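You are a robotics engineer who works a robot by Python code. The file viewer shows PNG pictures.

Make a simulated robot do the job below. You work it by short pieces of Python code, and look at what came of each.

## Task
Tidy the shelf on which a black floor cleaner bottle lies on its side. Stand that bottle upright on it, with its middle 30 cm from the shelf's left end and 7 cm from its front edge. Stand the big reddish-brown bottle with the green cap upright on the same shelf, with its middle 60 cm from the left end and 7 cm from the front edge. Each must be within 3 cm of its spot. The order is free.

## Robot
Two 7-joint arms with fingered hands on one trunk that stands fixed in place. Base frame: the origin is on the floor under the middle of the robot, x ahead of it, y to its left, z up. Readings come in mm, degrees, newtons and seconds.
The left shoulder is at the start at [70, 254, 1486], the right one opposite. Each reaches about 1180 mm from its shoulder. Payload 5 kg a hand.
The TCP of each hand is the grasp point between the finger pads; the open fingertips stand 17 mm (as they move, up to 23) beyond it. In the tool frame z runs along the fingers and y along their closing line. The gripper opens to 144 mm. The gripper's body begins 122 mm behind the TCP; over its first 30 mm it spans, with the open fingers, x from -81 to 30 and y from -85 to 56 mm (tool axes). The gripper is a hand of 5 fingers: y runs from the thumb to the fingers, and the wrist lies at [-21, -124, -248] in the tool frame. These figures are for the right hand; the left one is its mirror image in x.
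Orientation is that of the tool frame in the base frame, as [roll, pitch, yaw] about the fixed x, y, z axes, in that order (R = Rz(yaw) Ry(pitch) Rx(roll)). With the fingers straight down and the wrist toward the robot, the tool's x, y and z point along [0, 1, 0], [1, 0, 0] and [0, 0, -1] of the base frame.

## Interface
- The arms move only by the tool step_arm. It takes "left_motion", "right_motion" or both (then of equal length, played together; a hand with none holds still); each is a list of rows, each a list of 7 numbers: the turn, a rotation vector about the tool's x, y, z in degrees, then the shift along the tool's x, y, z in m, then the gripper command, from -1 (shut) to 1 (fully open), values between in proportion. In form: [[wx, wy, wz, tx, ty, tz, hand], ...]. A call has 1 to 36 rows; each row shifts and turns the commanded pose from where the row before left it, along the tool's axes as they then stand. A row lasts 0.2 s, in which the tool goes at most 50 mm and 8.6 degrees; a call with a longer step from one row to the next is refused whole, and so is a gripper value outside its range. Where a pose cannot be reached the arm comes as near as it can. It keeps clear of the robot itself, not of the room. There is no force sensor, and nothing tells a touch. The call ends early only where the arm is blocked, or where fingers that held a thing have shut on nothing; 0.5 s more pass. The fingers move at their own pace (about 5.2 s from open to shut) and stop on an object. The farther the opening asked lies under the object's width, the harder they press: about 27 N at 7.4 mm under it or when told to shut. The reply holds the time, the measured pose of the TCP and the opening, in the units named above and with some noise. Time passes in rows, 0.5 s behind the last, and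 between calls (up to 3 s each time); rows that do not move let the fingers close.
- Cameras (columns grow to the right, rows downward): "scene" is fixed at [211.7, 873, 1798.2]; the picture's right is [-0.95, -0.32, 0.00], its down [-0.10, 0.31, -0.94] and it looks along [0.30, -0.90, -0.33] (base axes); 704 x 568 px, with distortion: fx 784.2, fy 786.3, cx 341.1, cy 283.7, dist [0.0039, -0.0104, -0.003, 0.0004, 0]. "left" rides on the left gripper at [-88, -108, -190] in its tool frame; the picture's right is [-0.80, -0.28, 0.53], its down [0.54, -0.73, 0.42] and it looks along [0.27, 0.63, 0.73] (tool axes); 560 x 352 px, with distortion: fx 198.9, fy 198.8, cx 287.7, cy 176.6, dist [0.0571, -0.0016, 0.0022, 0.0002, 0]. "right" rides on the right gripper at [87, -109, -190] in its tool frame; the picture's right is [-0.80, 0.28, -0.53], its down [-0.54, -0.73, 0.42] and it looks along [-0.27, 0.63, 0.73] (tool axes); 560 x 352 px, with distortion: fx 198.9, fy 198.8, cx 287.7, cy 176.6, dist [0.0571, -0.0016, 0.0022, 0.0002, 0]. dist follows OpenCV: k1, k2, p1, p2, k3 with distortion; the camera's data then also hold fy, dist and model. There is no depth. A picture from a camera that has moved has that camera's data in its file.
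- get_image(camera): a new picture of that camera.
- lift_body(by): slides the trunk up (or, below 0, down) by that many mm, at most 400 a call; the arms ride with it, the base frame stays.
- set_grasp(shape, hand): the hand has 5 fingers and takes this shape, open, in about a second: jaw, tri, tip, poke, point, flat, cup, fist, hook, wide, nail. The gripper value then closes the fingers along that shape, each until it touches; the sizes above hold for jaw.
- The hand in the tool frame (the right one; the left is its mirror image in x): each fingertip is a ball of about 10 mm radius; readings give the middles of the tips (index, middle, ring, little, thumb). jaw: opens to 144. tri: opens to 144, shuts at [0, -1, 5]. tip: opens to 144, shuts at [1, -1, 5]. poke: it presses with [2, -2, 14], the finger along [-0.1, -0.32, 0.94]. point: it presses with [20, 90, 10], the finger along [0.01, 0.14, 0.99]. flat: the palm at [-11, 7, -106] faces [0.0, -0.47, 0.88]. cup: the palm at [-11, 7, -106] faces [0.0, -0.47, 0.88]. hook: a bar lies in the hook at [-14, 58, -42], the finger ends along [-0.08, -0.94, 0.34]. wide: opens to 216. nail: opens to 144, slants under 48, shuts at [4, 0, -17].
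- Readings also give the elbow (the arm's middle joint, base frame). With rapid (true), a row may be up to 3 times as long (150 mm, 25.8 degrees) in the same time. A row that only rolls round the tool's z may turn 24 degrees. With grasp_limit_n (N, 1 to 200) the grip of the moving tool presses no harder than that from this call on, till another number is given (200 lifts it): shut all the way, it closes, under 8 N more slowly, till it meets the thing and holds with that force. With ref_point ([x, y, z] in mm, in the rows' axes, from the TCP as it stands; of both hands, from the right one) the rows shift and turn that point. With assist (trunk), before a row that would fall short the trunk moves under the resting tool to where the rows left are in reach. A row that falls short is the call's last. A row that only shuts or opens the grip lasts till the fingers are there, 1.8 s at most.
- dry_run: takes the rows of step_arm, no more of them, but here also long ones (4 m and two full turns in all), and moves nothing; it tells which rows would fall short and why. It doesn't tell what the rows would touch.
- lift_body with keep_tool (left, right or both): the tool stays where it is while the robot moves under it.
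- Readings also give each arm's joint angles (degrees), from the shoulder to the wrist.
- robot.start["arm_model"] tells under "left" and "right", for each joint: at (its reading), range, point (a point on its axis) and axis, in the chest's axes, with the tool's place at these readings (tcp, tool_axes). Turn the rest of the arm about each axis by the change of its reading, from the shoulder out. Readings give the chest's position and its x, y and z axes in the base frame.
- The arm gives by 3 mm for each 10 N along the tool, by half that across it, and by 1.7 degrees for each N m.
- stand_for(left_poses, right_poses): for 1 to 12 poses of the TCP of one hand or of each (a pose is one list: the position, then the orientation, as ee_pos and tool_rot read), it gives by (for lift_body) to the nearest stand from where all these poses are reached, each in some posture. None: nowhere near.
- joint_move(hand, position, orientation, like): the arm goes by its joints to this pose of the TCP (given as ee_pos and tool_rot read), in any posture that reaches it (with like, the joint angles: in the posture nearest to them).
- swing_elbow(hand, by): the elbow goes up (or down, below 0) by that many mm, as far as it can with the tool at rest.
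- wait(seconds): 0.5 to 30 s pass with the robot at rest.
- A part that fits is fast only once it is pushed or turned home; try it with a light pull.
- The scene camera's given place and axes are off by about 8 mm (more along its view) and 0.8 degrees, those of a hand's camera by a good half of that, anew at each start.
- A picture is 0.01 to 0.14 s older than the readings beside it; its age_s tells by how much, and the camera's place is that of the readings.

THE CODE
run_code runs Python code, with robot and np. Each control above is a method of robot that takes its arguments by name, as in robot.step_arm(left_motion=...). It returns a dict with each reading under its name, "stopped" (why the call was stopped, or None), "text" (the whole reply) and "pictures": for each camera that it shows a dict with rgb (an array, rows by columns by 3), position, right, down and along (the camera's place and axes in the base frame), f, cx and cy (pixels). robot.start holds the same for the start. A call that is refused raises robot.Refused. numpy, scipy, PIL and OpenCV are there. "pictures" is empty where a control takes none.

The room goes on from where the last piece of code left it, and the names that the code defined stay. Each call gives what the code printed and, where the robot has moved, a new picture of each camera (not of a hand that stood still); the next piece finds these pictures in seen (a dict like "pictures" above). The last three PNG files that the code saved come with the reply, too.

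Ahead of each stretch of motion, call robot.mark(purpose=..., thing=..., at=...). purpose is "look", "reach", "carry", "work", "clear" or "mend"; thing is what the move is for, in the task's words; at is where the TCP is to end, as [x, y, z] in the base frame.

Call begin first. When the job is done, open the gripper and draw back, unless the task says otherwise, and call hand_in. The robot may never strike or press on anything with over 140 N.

Request:
begin()

```text
The code runs in /workdir/runs/start0.
clock: 0.0
left_ee_pos: [384.2, 164.1, 1656.8]
left_tool_rot: [-180.0, 0.1, 90.0]
left_gripper_width: 143.8
left_shape: jaw
left_fingertips: [[-9.1, 80.8, 5.3], [16.0, 81.3, 6.0], [39.1, 84.1, 0.4], [60.3, 80.4, -26.4], [0.3, -83.5, 2.8]]
left_joint angles: [7.9, 136.1, 53.0, 127.3, 129.2, -76.6, 64.5]
left_elbow: [41.2, 558.1, 1843.3]
right_ee_pos: [391.0, -149.7, 1656.3]
right_tool_rot: [-179.9, 0.0, 89.9]
right_gripper_width: 143.5
right_shape: jaw
right_fingertips: [[8.8, 80.7, 4.8], [-16.0, 80.6, 6.3], [-38.4, 82.6, 0.2], [-60.9, 80.6, -26.2], [-0.2, -82.4, 3.5]]
right_joint angles: [127.9, 43.7, -57.9, 126.7, 111.4, -115.2, 88.0]
right_elbow: [338.8, -557.0, 1721.1]
trunk travel left (down, up): [-584.0, 356.0]
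chest position: [3.1, 0.1, 1486.2]
chest axes: [[1.0, -0.0002, -0.0029], [0.0002, 1.0, 0.0], [0.0029, 0.0, 1.0]]
at 0 s; pictures: scene, right, left
```

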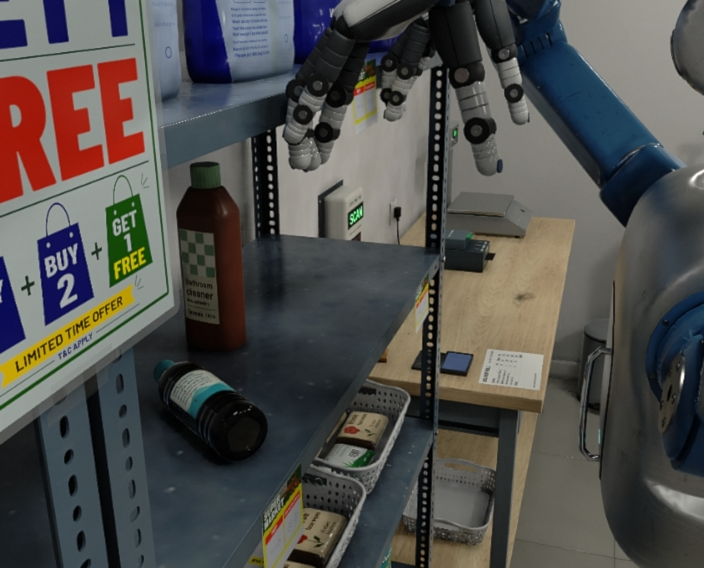

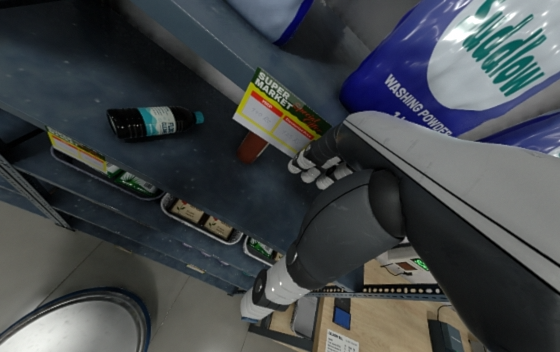

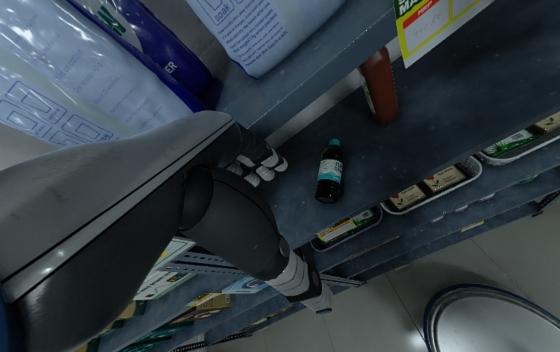

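```python
import numpy as np, cv2, json
from PIL import Image
S=robot.start
print(S.keys())
print(S['arm_model'])
for k,p in S['pictures'].items():
    print(k,{a:b for a,b in p.items() if a!='rgb'})
    Image.fromarray(p['rgb']).resize((p['rgb'].shape[1]*(2 if k=='scene' else 3),p['rgb'].shape[0]*(2 if k=='scene' else 3)),Image.LANCZOS).save(f's_{k}.png')
```

```text
dict_keys(['stopped', 'text', 'clock', 'left_ee_pos', 'left_tool_rot', 'left_gripper_width', 'left_shape', 'left_fingertips', 'left_joint angles', 'left_elbow', 'right_ee_pos', 'right_tool_rot', 'right_gripper_width', 'right_shape', 'right_fingertips', 'right_joint angles', 'right_elbow', 'trunk travel left (down, up)', 'chest position', 'chest axes', 'pictures', 'arm_model'])
{'left': {'at': [7.91, 136.11, 53.0, 127.33, 129.2, -76.63, 64.54], 'range': [[-66.0, 170.0], [-23.0, 147.0], [-147.0, 147.0], [2.0, 144.0], [-164.0, 164.0], [-115.0, 115.0], [-172.0, 172.0]], 'point': [[65.7, 171.6, 0.6], [65.7, 253.7, 0.6], [51.5, 351.0, 100.8], [36.5, 557.9, 356.8], [110.2, 443.6, 400.0], [249.2, 185.7, 420.7], [282.6, 185.6, 376.9]], 'axis': [[0.0, -1.0, 0.0], [0.9901, 0.0, 0.1405], [0.1012, -0.6933, -0.7135], [0.8493, 0.4337, -0.3009], [-0.4734, 0.878, -0.0704], [-0.7179, -0.4308, -0.5469], [-0.6061, 0.0003, 0.7954]], 'slides': [False, False, False, False, False, False, False], 'tcp': [374.9, 164.2, 173.1], 'tool_axes': [[-0.0007, 1.0, -0.0009], [1.0, 0.0007, 0.0054], [0.0054, -0.0009, -1.0]]}, 'right': {'at': [127.94, 43.67, -57.95, 126.65, 111.41, -115.23, 88.01], 'range': [[-66.0, 170.0], [-23.0, 147.0], [-147.0, 147.0], [2.0, 144.0], [-164.0, 164.0], [-115.0, 115.0], [-172.0, 172.0]], 'point': [[65.7, -171.8, 0.6], [65.7, -253.8, 0.6], [145.6, -350.7, 63.3], [336.7, -555.4, 236.9], [323.4, -437.0, 315.4], [254.9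, -171.5, 420.6], [288.2, -171.5, 376.9]], 'axis': [[0.0, -1.0, 0.0], [0.6171, 0.0, -0.7869], [0.5692, -0.6905, 0.4464], [-0.8114, -0.3839, 0.4408], [-0.2331, 0.904, 0.3583], [0.7953, -0.0349, 0.6053], [0.6056, 0.0, -0.7957]], 'slides': [False, False, False, False, False, False, False], 'tcp': [380.4, -150.2, 173.0], 'tool_axes': [[0.0001, 1.0, 0.0001], [1.0, -0.0001, 0.0048], [0.0048, 0.0001, -1.0]]}}
scene {'position': array([ 211.7,  873. , 1798.2]), 'right': array([-0.9482, -0.3178,  0.    ]), 'down': array([-0.1049,  0.3131, -0.9439]), 'along': array([ 0.3   , -0.895 , -0.3302]), 'f': 784.2, 'cx': 341.1, 'cy': 283.7, 'fy': 786.3, 'dist': array([ 0.0039, -0.0104, -0.003 ,  0.0004,  0.    ]), 'model': 'radial', 'age_s': 0.031}
right {'position': array([ 280.6,  -64.6, 1846.6]), 'right': array([ 0.2843, -0.7962,  0.5341]), 'down': array([-0.7266, -0.5423, -0.4219]), 'along': array([ 0.6256, -0.2682, -0.7327]), 'f': 198.9, 'cx': 287.7, 'cy': 176.6, 'fy': 198.8, 'dist': array([ 0.0571, -0.0016,  0.0022,  0.0002,  0.    ]), 'model': 'radial', 'age_s': 0.036}
left {'position': array([ 275.7,   76.8, 1846.5]), 'right': array([-0.2849, -0.7966, -0.5332]), 'down': array([-0.7264,  0.5424, -0.4221]), 'along': array([ 0.6255,  0.267 , -0.7332]), 'f': 198.9, 'cx': 287.7, 'cy': 176.6, 'fy': 198.8, 'dist': array([ 0.0571, -0.0016,  0.0022,  0.0002,  0.    ]), 'model': 'radial', 'age_s': 0.04}
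at 0 s; pictures: s_scene.png, s_right.png, s_left.png
```

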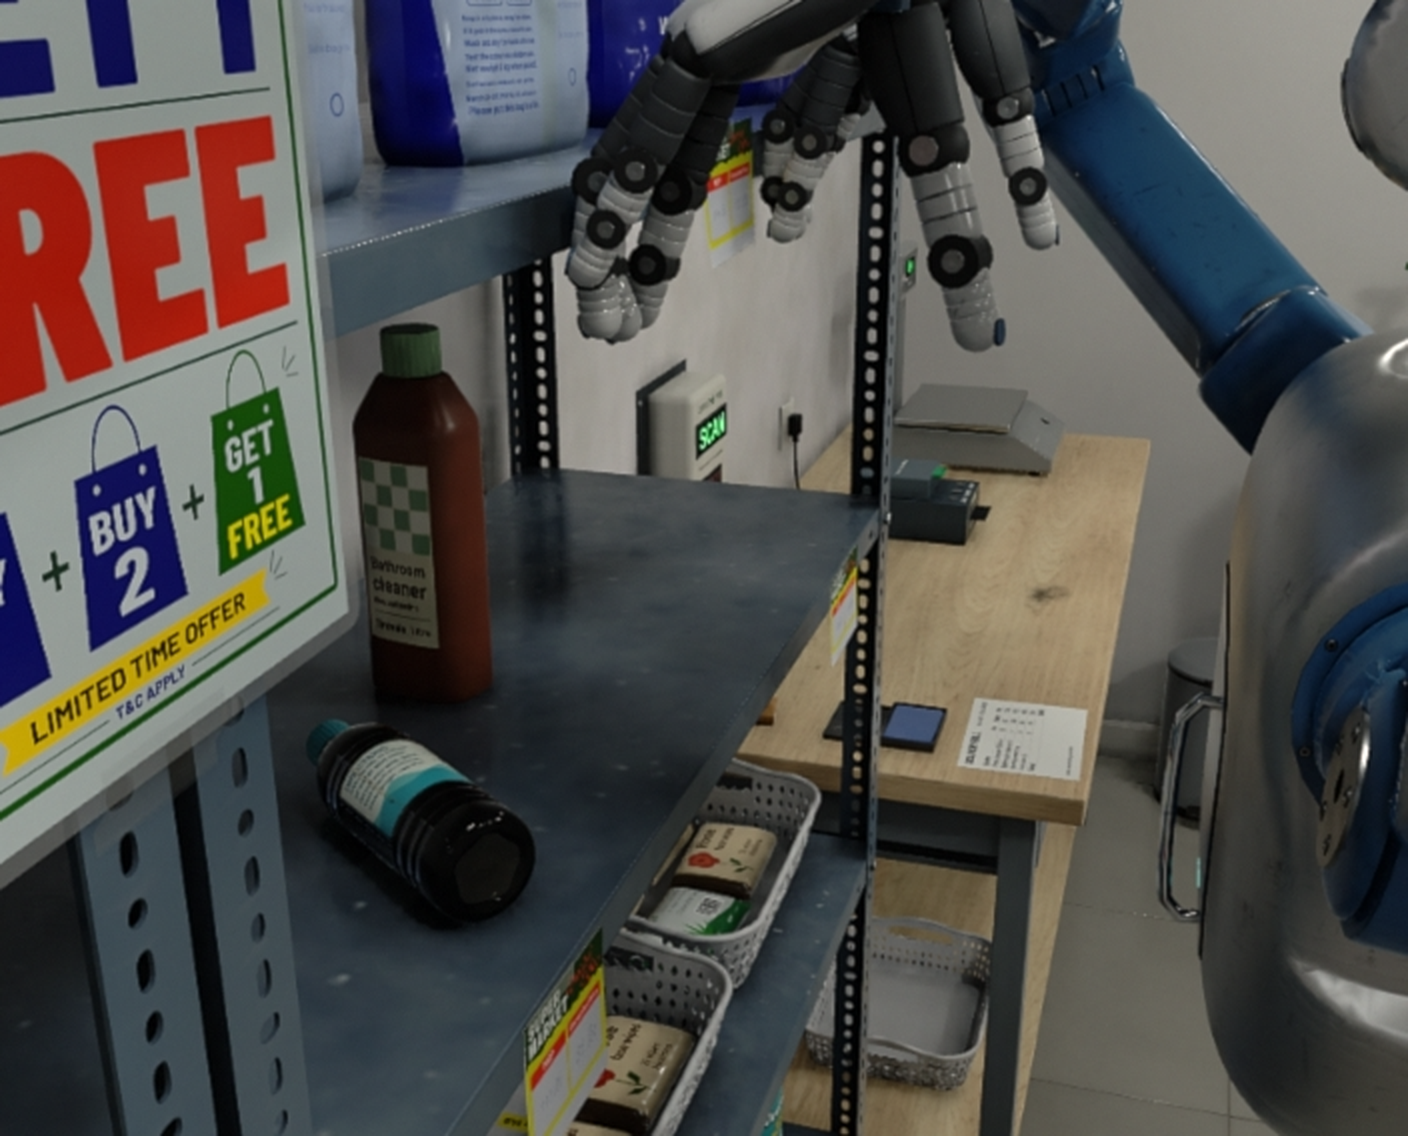

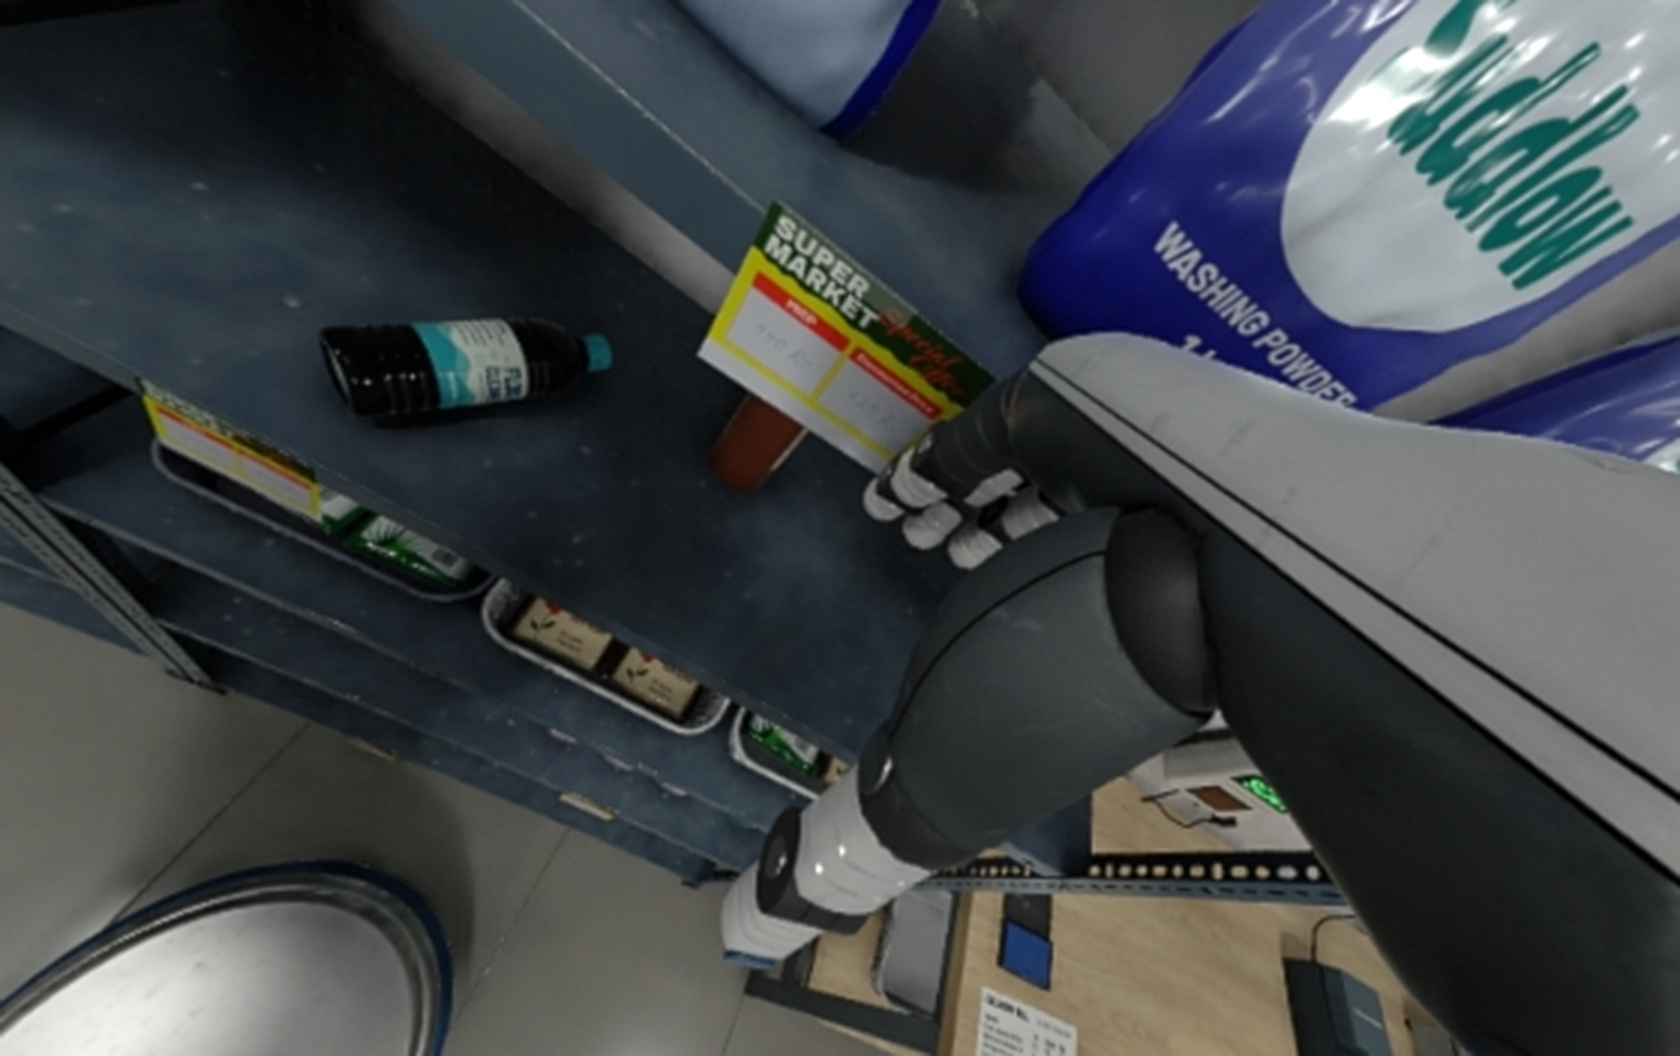

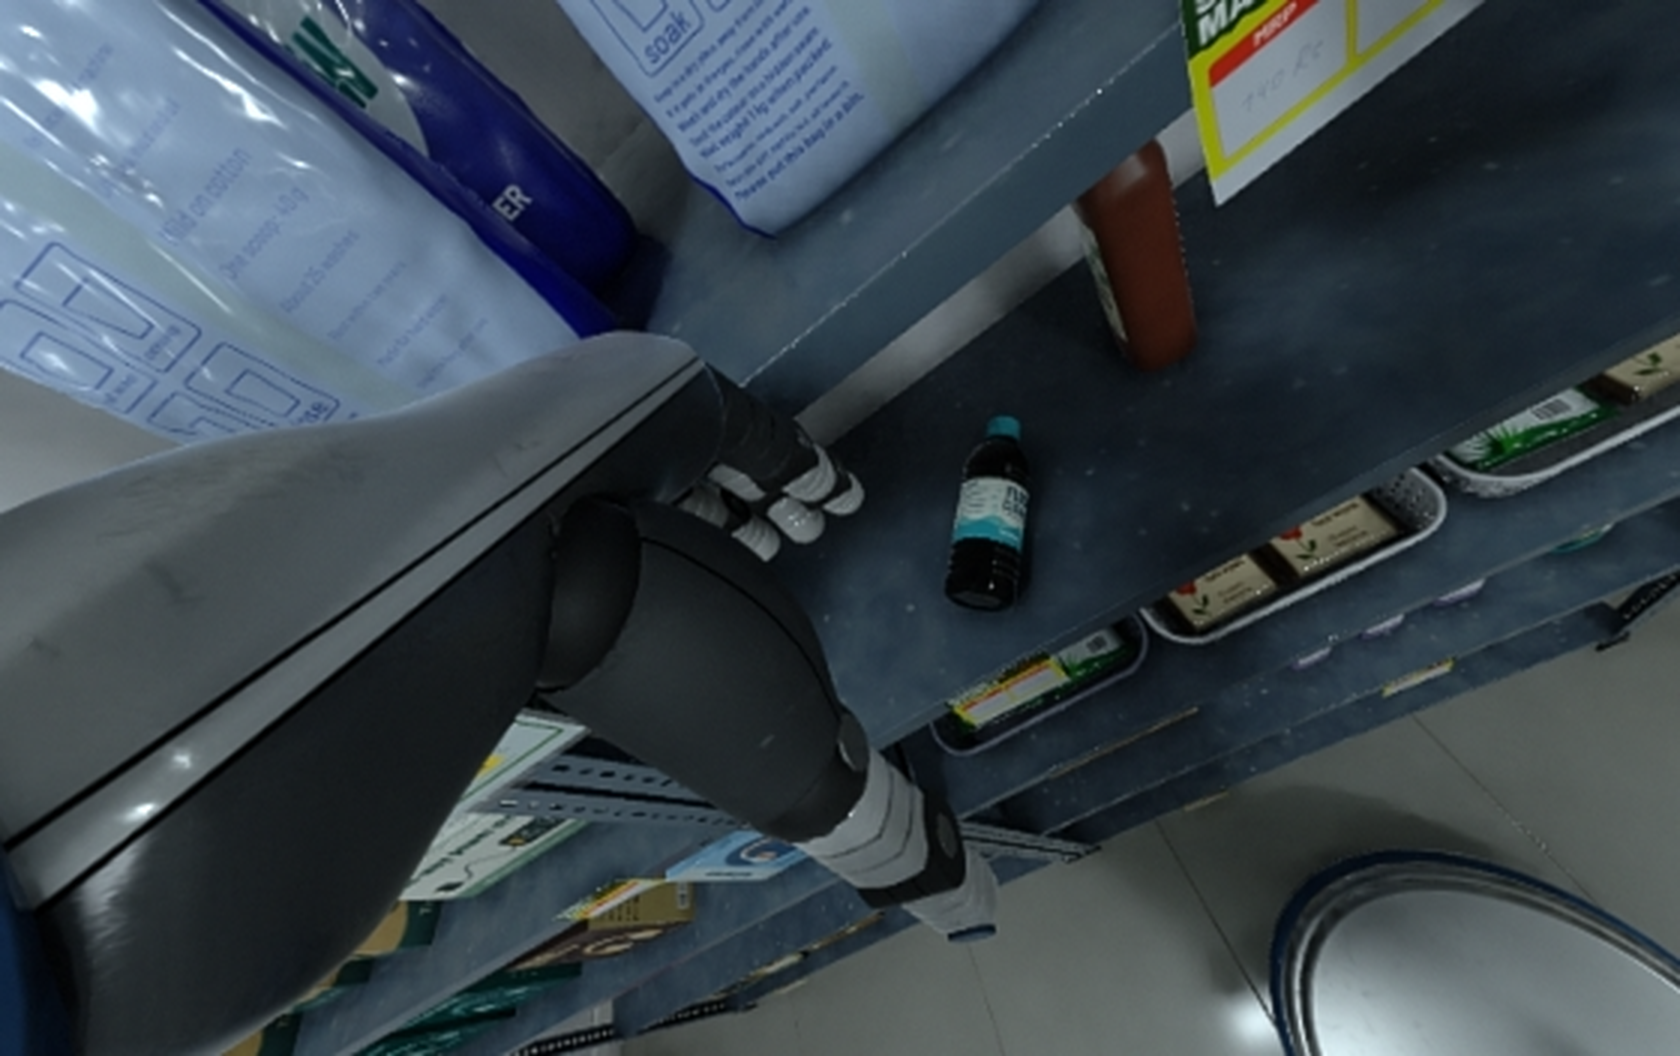

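```python
from scipy.spatial.transform import Rotation as Rot
def K(p): return np.array([[p['f'],0,p['cx']],[0,p.get('fy',p['f']),p['cy']],[0,0,1.]])
def Rc(p): return np.array([p['right'],p['down'],p['along']])
def ray(p,uv):
    n=cv2.undistortPointsIter(np.array([[uv]],float),K(p),np.array(p['dist'],float),None,None,(3,100,1e-9))[0,0]
    d=Rc(p).T@np.array([n[0],n[1],1]); return np.array(p['position'],float),d/np.linalg.norm(d)
def proj(p,X):
    X=np.atleast_2d(np.array(X,float)); c=(X-p['position'])@Rc(p).T
    return cv2.projectPoints(c,np.zeros(3),np.zeros(3),K(p),np.array(p['dist'],float))[0][:,0]
def tri(obs):
    A=np.zeros((3,3));b=np.zeros(3);rs=[ray(p,uv) for p,uv in obs]
    for o,d in rs:
        M=np.eye(3)-np.outer(d,d);A+=M;b+=M@o
    X=np.linalg.solve(A,b)
    return X.round(1),[round(float(np.linalg.norm(np.cross(X-o,d))),1) for o,d in rs]
def onp(p,uv,ax,v):
    o,d=ray(p,uv);return (o+d*(v-o[ax])/d[ax]).round(1)
def crop(p,x0,y0,x1,y1,s,name,gam=0.6,grid=10,pts=None):
    im=p['rgb'][y0:y1,x0:x1].astype(float)/255
    im=(im**gam*255).astype(np.uint8)
    im=cv2.resize(im,None,fx=s,fy=s,interpolation=cv2.INTER_CUBIC).copy()
    if grid:
        for x in range((x0//grid+1)*grid,x1,grid):
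            X=int((x-x0+.5)*s);cv2.line(im,(X,0),(X,8),(255,255,0),1);cv2.putText(im,str(x),(X-12,20),0,.4,(255,255,0),1)
        for y in range((y0//grid+1)*grid,y1,grid):
            Y=int((y-y0+.5)*s);cv2.line(im,(0,Y),(8,Y),(255,255,0),1);cv2.putText(im,str(y),(10,Y+4),0,.4,(255,255,0),1)
    if pts is not None:
        for u,v in pts:
            if abs(u)<5000 and abs(v)<5000: cv2.circle(im,(int((u-x0+.5)*s),int((v-y0+.5)*s)),1,(255,0,0),-1)
    Image.fromarray(im).save(name)
def avg(cam,n=6):
    ps=[robot.get_image(camera=cam)['pictures'][cam] for i in range(n)]
    p=dict(ps[0]);p['rgb']=np.mean([q['rgb'] for q in ps],0).round().astype(np.uint8)
    for k in('position','right','down','along'):p[k]=np.mean([q[k] for q in ps],0)
    return p
sc0,r0,l0=avg('scene'),avg('right'),avg('left')
for p in (sc0,r0,l0): print(p['position'],p['along'])
f=lambda u,v,s:((u+.5)/s-.5,(v+.5)/s-.5)
print('cap',tri([(sc0,f(328,740,2)),(r0,f(597,353,3)),(l0,f(1003,427,3))]))
print('bottom',tri([(sc0,f(487,868,2)),(r0,f(337,373,3)),(l0,f(977,597,3))]))
print('tag top right',tri([(sc0,f(601,932,2)),(r0,f(316,476,3)),(l0,f(1048,648,3))]))
print('tag top left',tri([(sc0,f(526,1024,2)),(r0,f(139,380,3)),(l0,f(946,702,3))]))
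crop(r0,0,60,290,260,5,'a.png');crop(l0,260,30,560,310,5,'b.png');crop(sc0,130,140,460,568,3,'c.png',grid=20)
```

```text
[ 211.7  873.  1798.2] [ 0.3    -0.895  -0.3302]
[ 280.6  -64.6 1846.6] [ 0.6256 -0.2682 -0.7327]
[ 275.7   76.8 1846.5] [ 0.6255  0.267  -0.7332]
cap (array([ 709.8,   75.2, 1353.8]), [11.9, 10.1, 6.2])
bottom (array([ 550.4,  181.9, 1353.1]), [7.3, 8.9, 6.0])
tag top right (array([ 493.4,  154.3, 1307.8]), [8.0, 9.9, 6.4])
tag top left (array([ 492.9,  260.3, 1317. ]), [7.9, 8.3, 4.4])
at 0 s; pictures: a.png, b.png, c.png
```

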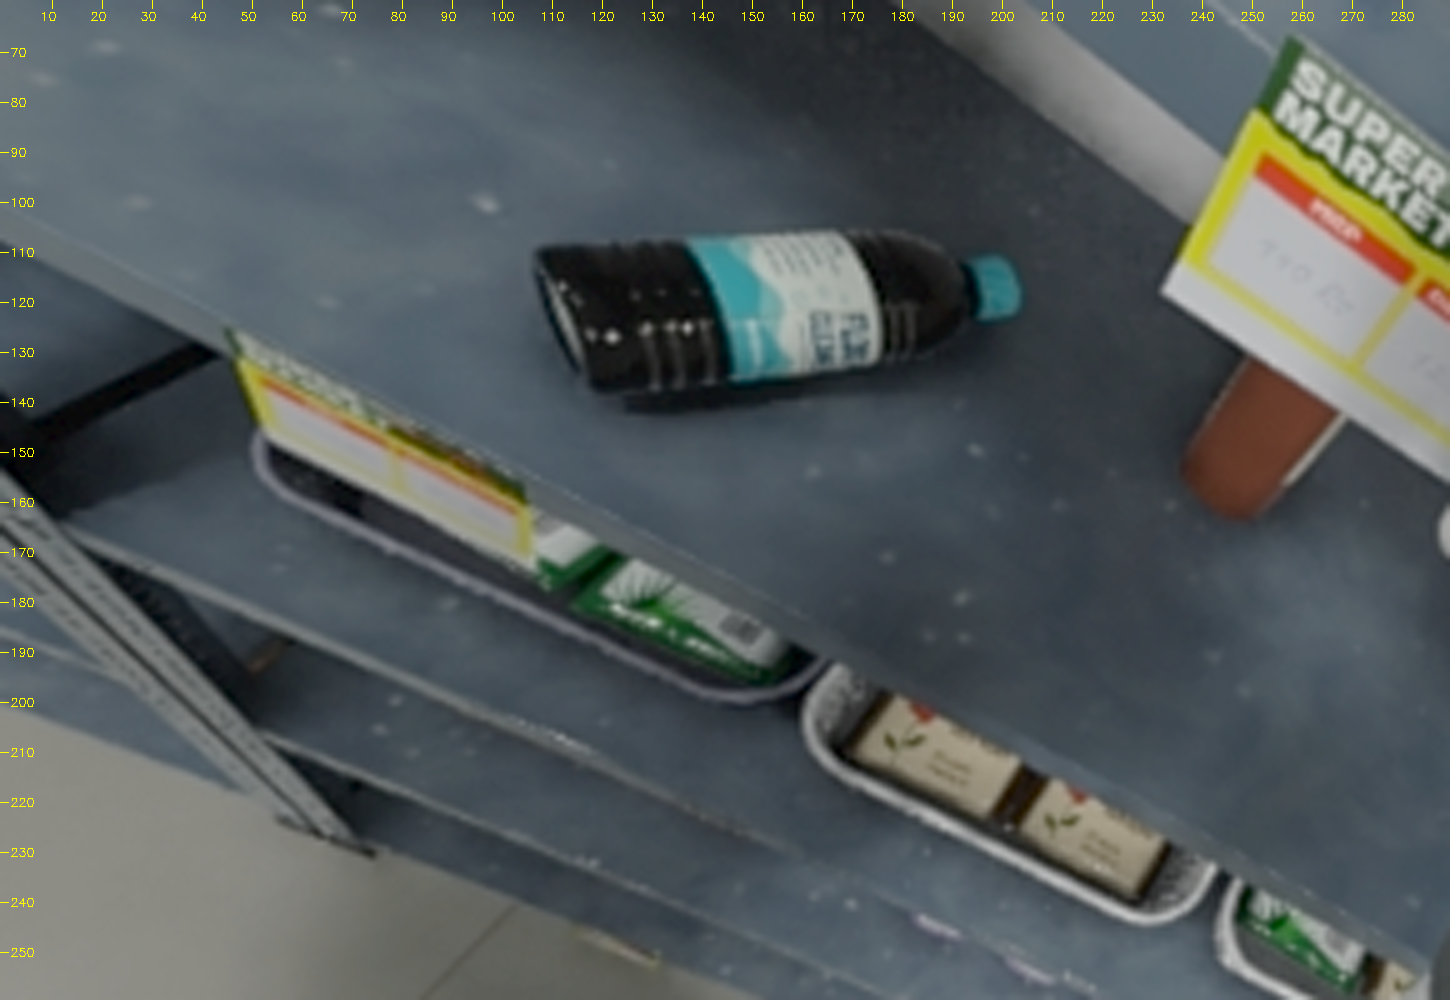

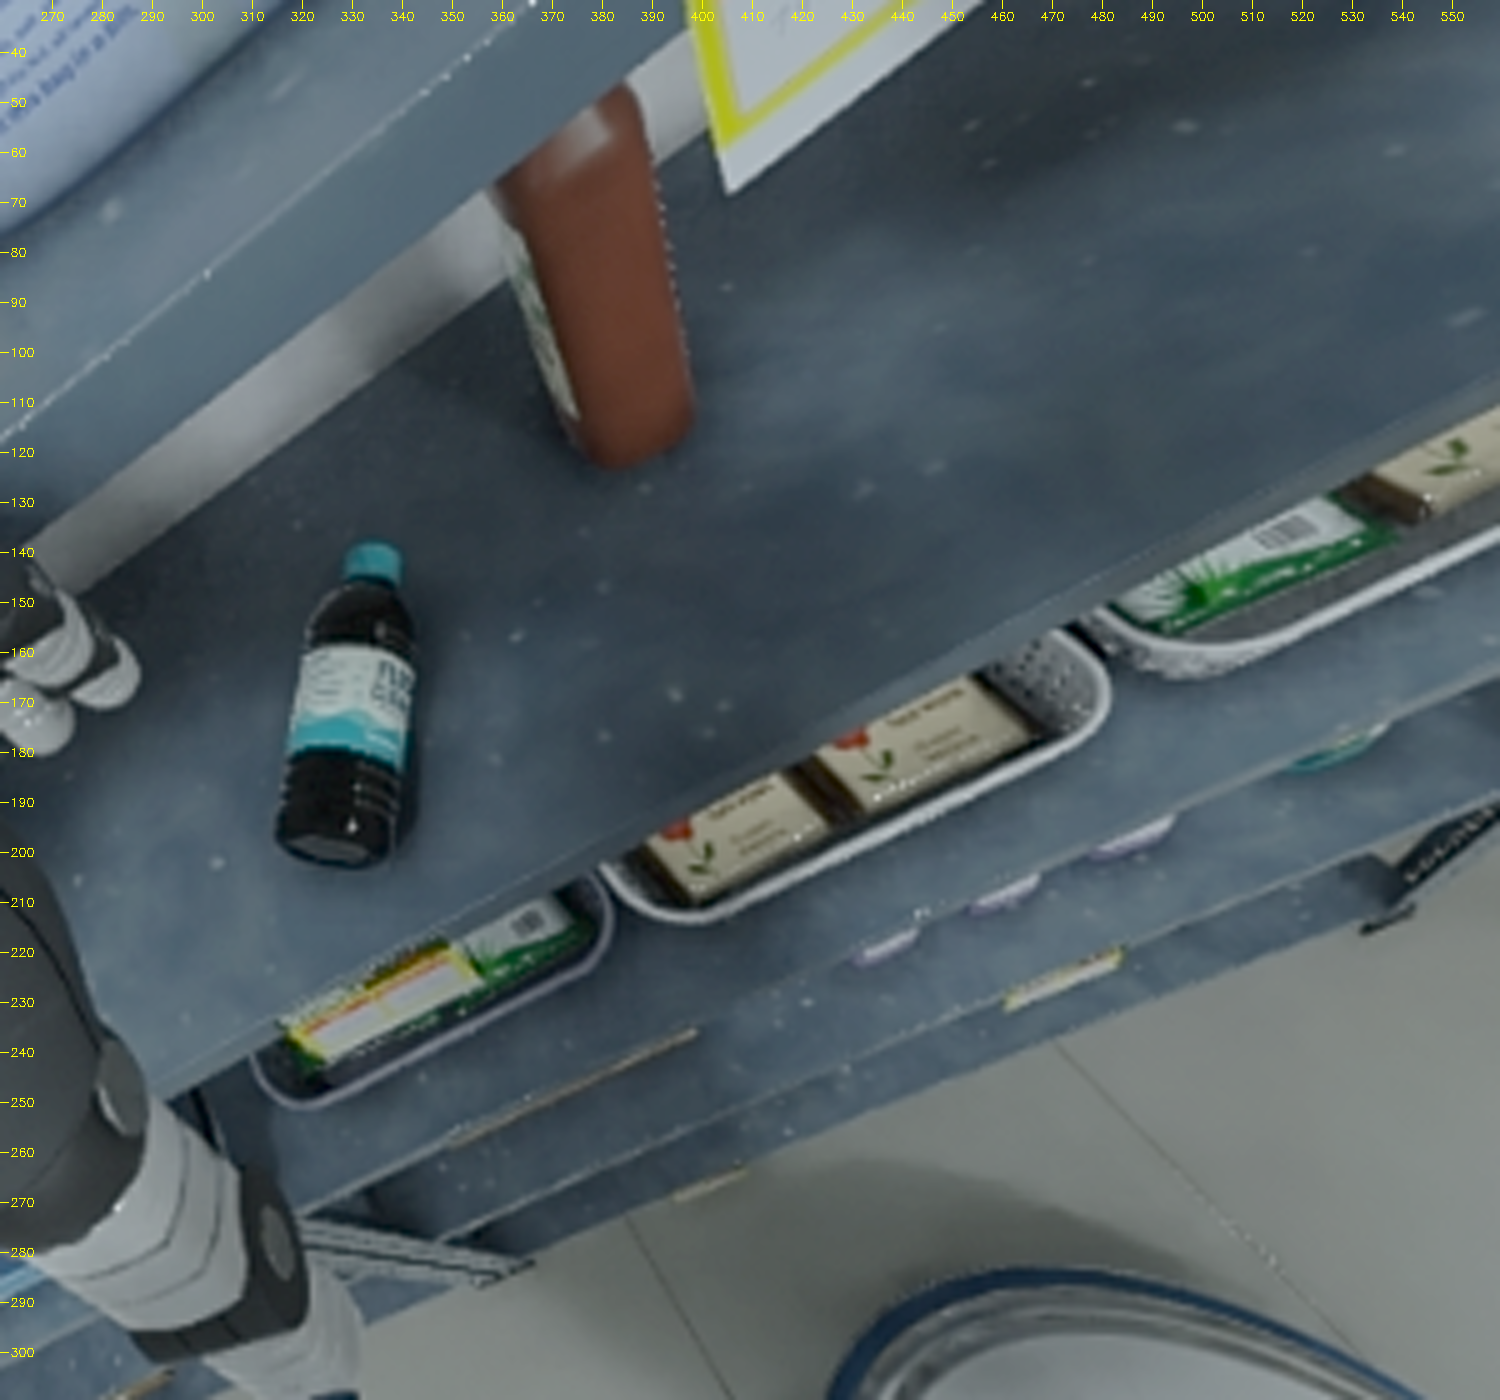

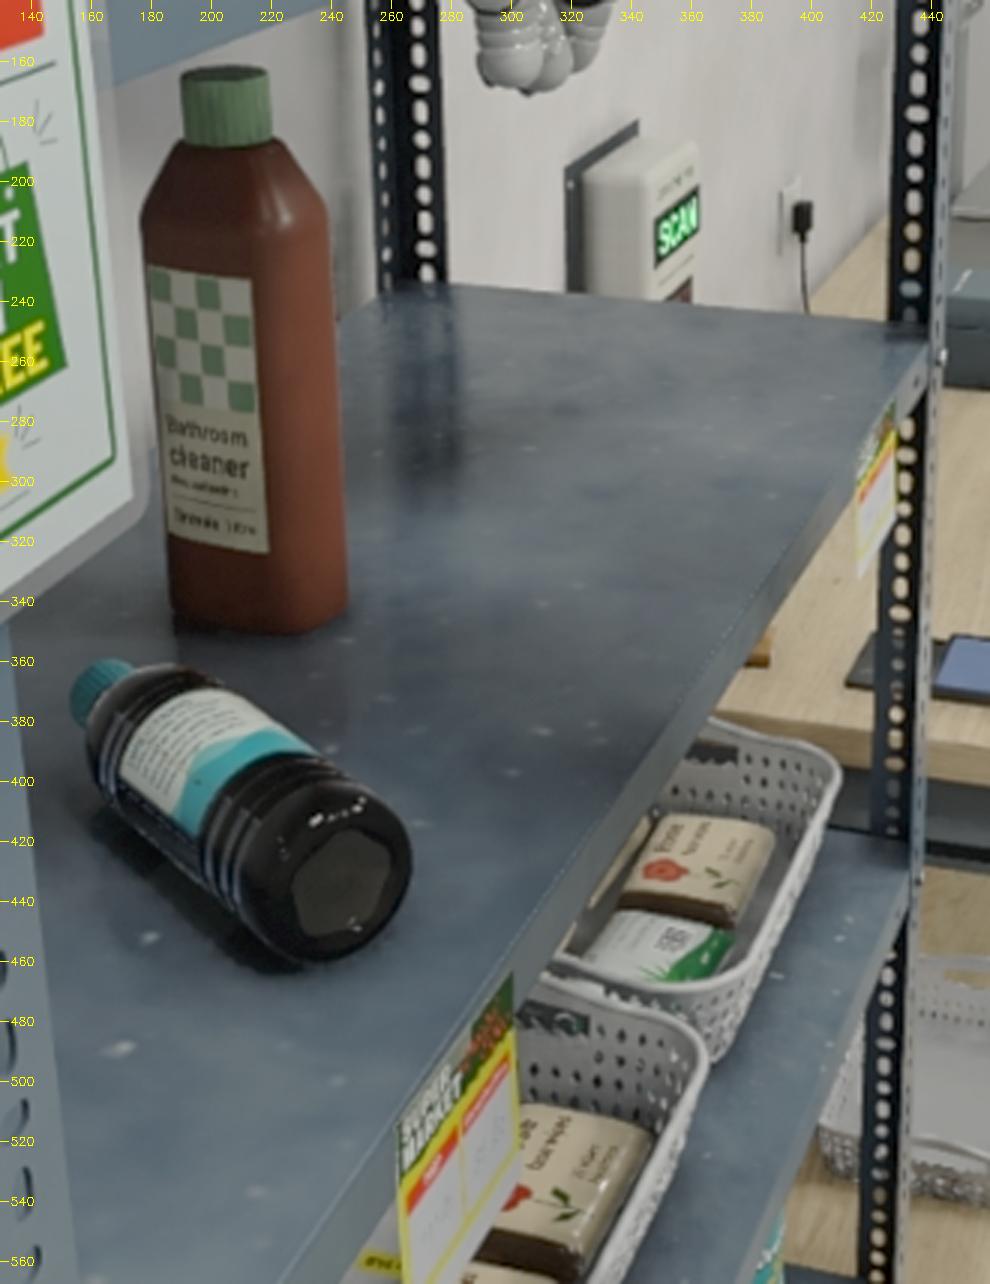

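```python
def Rt(rpy): return Rot.from_euler('xyz',rpy,degrees=True).as_matrix()
def tips(s,h): return np.array(s[h+'_ee_pos'])+np.array(s[h+'_fingertips'])@Rt(s[h+'_tool_rot']).T
def ball(p,X,r=10):
    d=X-p['position'];d/=np.linalg.norm(d);a=np.cross(d,[0,0,1.]);a/=np.linalg.norm(a);b=np.cross(d,a)
    t=np.linspace(0,6.28,30)[:,None];return proj(p,np.vstack([X[None],X+r*(np.cos(t)*a+np.sin(t)*b)]))
T=np.vstack([tips(S,'left'),tips(S,'right')]);print(T.round(),proj(sc0,T).round(1))
crop(sc0,270,40,550,200,5,'a.png',pts=np.vstack([ball(sc0,X) for X in T]))
crop(l0,130,140,380,330,6,'b.png',pts=np.vstack([ball(l0,X) for X in T[:5]]))
crop(r0,210,130,460,340,6,'c.png',pts=np.vstack([ball(r0,X) for X in T[5:]]))
```

```text
[[ 465.  155. 1652.]
 [ 466.  180. 1651.]
 [ 468.  203. 1656.]
 [ 465.  224. 1683.]
 [ 301.  164. 1654.]
 [ 472. -141. 1651.]
 [ 472. -166. 1650.]
 [ 474. -188. 1656.]
 [ 472. -211. 1682.]
 [ 309. -150. 1653.]] [[328.8 167.8]
 [319.6 173.3]
 [308.1 171.9]
 [303.  146.5]
 [497.1 177.9]
 [398.6 126.6]
 [403.4 125.2]
 [406.1 118.5]
 [412.   97. ]
 [525.7 130.1]]
at 0 s; pictures: a.png, b.png, c.png
```

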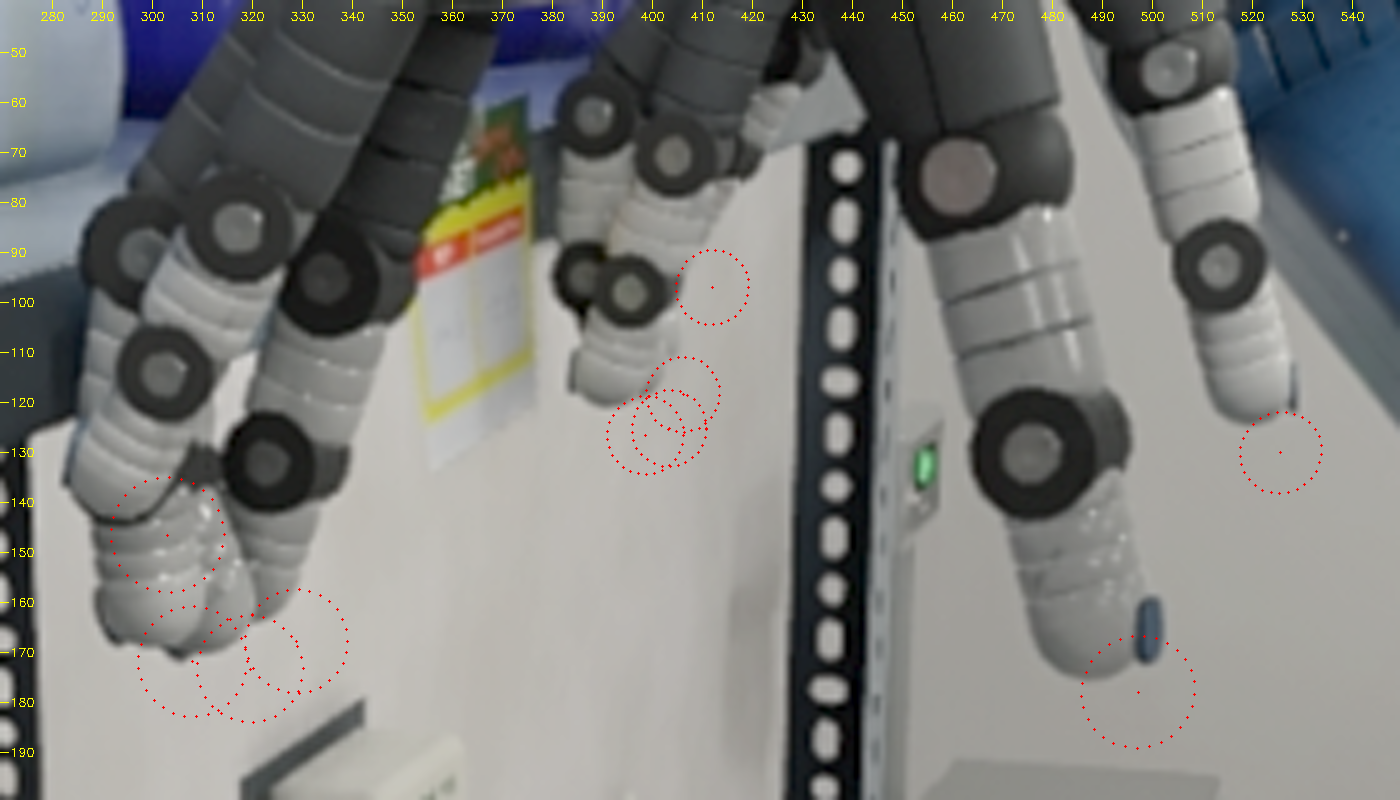

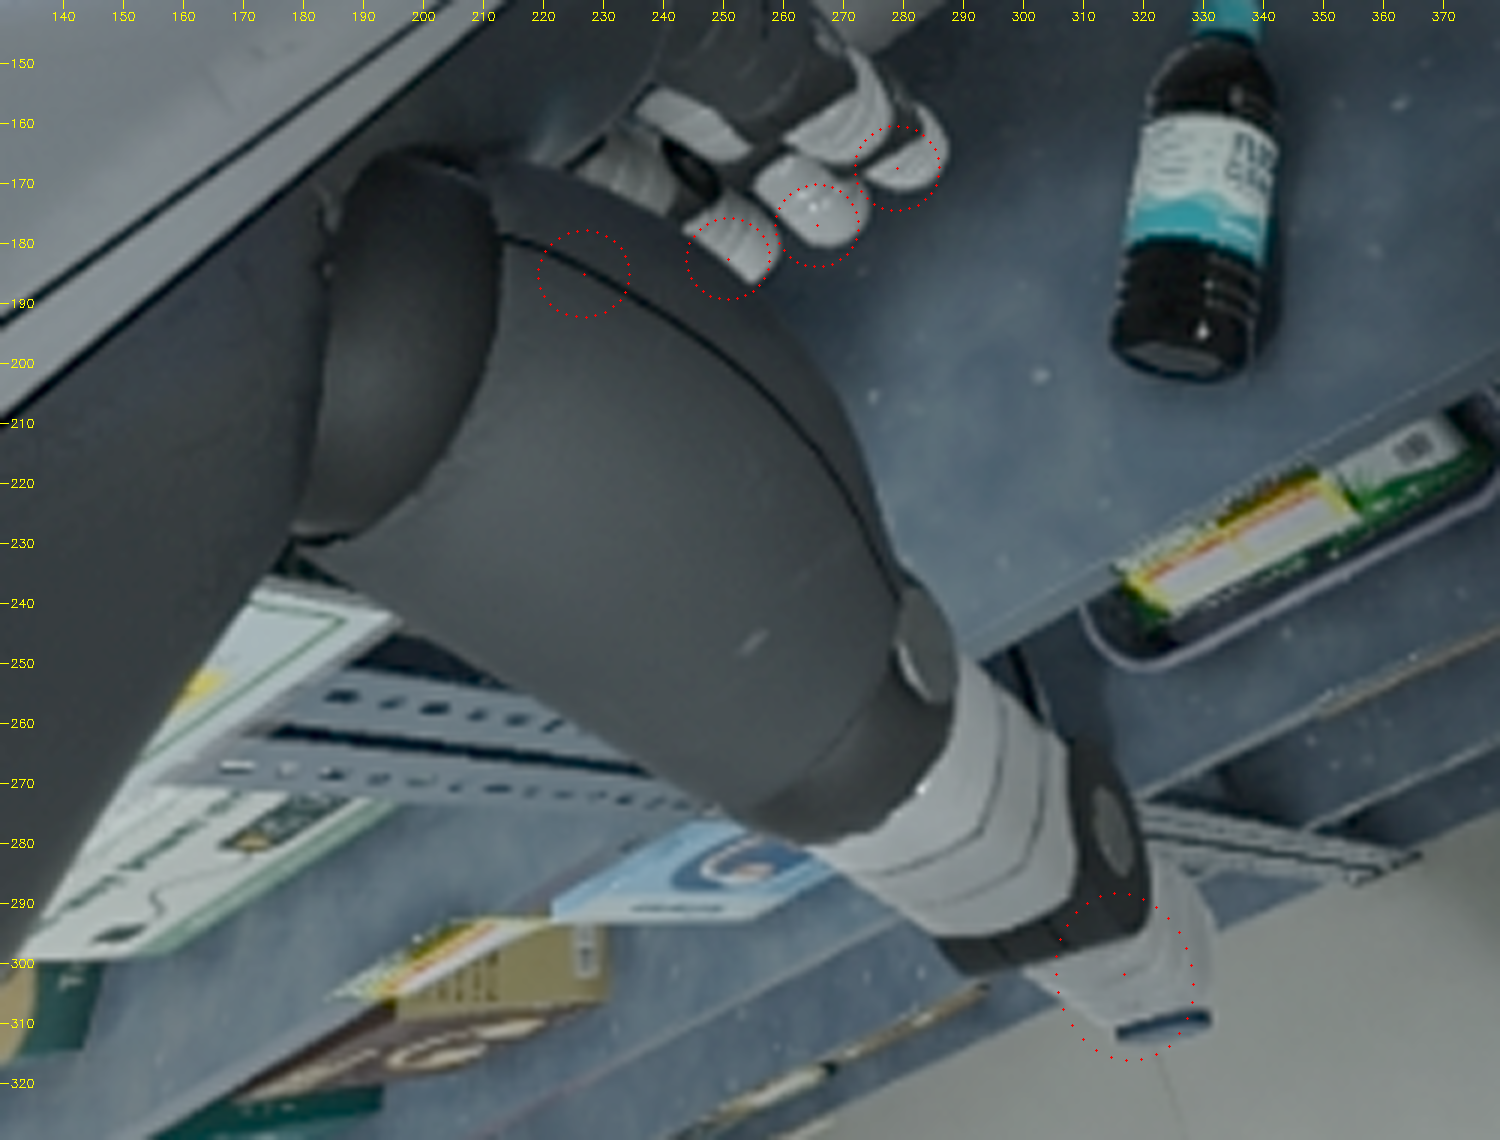

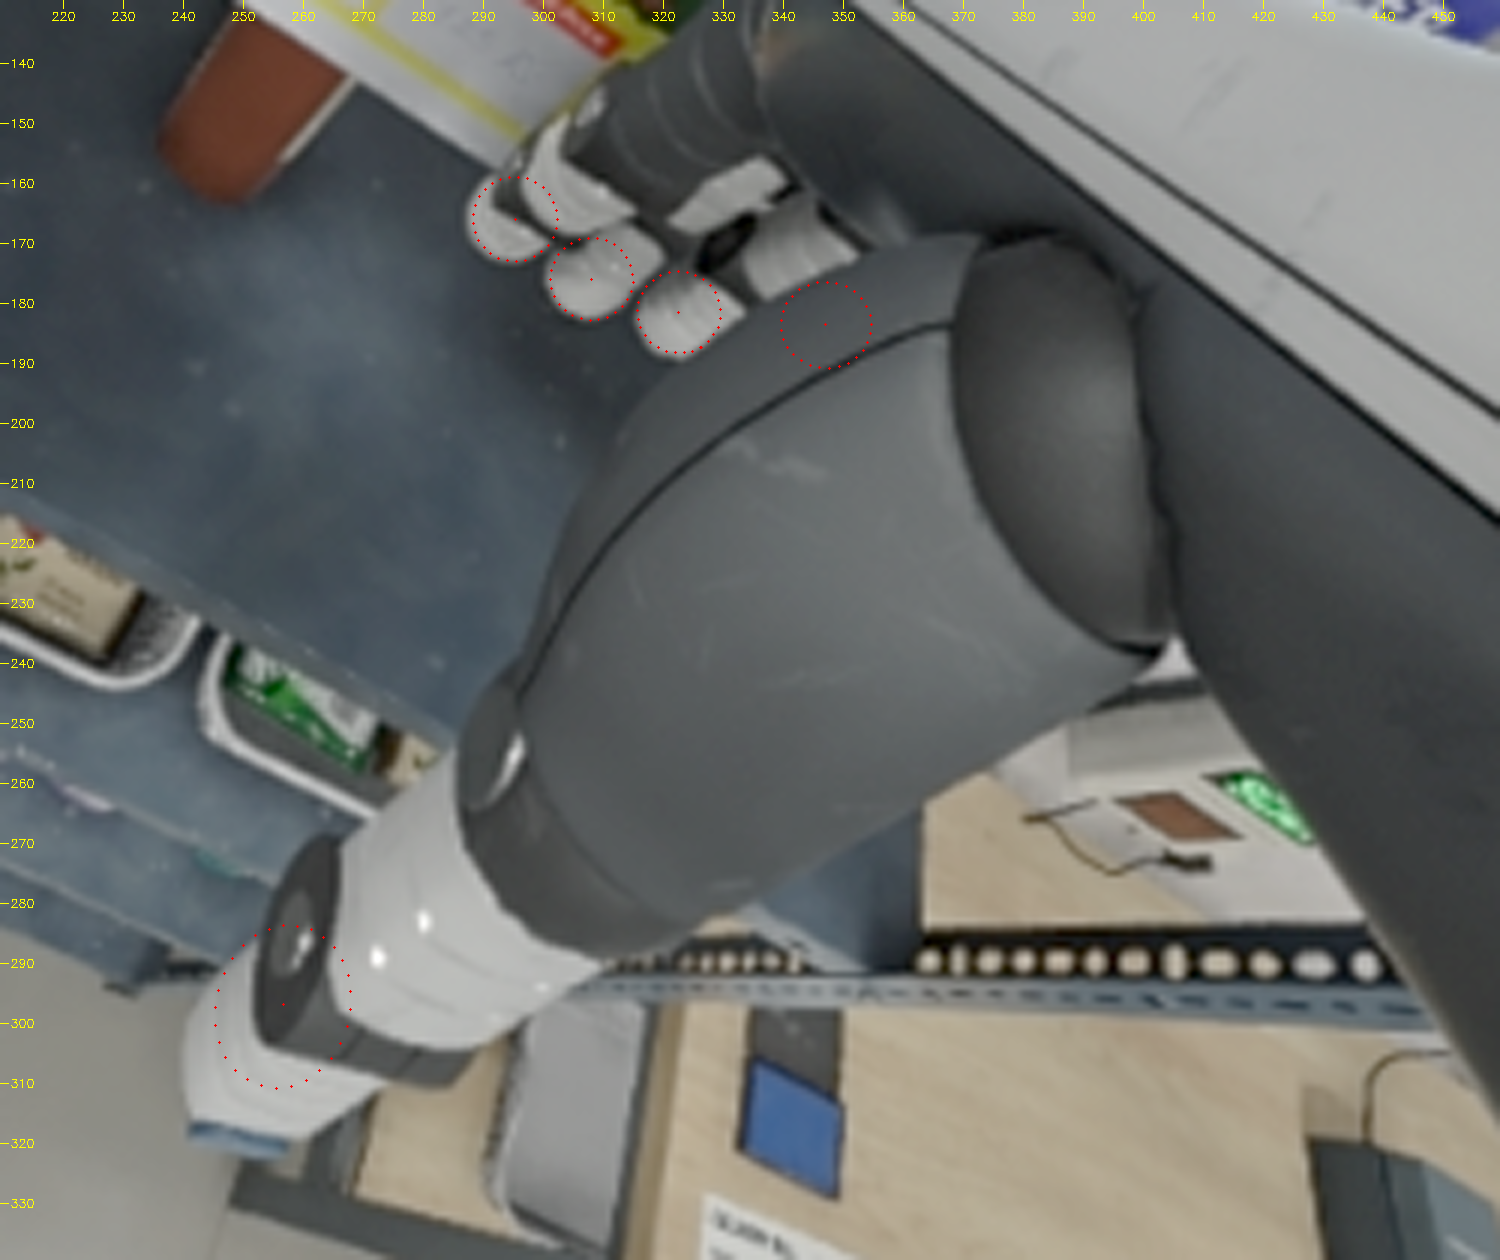

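```python
from scipy.optimize import least_squares
def adj(p,x):
    q=dict(p);R=Rot.from_rotvec(np.radians(x[:3])).as_matrix()@Rc(p)
    U,_,V=np.linalg.svd(R);R=U@V
    q['right'],q['down'],q['along']=R;q['position']=np.array(p['position'])+Rc(p).T@x[3:6];return q
cams={'s':('scene',sc0),'r':('right',r0),'l':('left',l0)}
known=[('s',T[4],(488.5,164),1.5),('s',T[9],(519.5,116),1.2),('s',T[3],(295,133),1.5),('s',T[2],(300,158),1.5),('s',T[5],(391.5,113),1.2),
('l',T[0],(280.5,165),1),('l',T[1],(267.5,174),1),('l',T[2],(252.8,180.5),1),('r',T[5],(294,166),1),('r',T[6],(307.3,176),1),('r',T[7],(322.3,182),1)]
pts={'A':({'s':(169.3,489),'r':(96.6,100.2),'l':(303,201.8)},1),
'C':({'s':(318.3,383.3),'r':(191.8,179.1),'l':(394.6,168.2)},1),
'D':({'r':(194.7,149.5),'l':(363,156.7)},1),
'tagBL':({'r':(231.8,118),'l':(405.3,68.3),'s':(355.5,133.7)},0),
'tagTR':({'r':(332,126),'s':(375,58.5)},0),
't2TR':({'s':(300.3,463.5),'r':(104.5,156),'l':(349,215.5)},0),
't2TL':({'s':(262,514),'r':(44.5,124.7),'l':(314.5,234)},0),
'signc':({'s':(167.5,292),'l':(186.7,243)},0),
'pad1':({'s':(446.7,351.5),'r':(335.3,306)},0),
'pad2':({'s':(466,371.7),'r':(349,329)},0),
}
for k,(o,_) in pts.items(): print(k,tri([(cams[c][1],uv) for c,uv in o.items()]))
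crop(sc0,380,180,600,400,5,'a.png');crop(sc0,0,260,320,568,4,'b.png',grid=20);crop(r0,100,0,380,180,5,'c.png')
```

```text
A (array([ 602. ,  258.2, 1318.9]), [7.1, 8.4, 6.2])
C (array([ 537.3,  -12.1, 1327.3]), [3.1, 4.8, 3.4])
D (array([ 602.2,   28.8, 1350. ]), [2.2, 2.2])
tagBL (array([ 488.2,  -36.4, 1648.8]), [7.0, 6.4, 12.0])
tagTR (array([ 499.9, -139.3, 1729.3]), [8.9, 8.9])
t2TR (array([ 493.6,  155. , 1311.9]), [7.3, 8.9, 7.8])
t2TL (array([ 493.2,  263. , 1316.8]), [7.0, 7.6, 5.2])
signc (array([ 492. ,  415.5, 1605.7]), [4.2, 4.2])
pad1 (array([ 502.7, -796.7, 1042.4]), [8.2, 8.2])
pad2 (array([  487.7, -1058.7,   872.8]), [14.9, 14.9])
at 0 s; pictures: a.png, b.png, c.png
```

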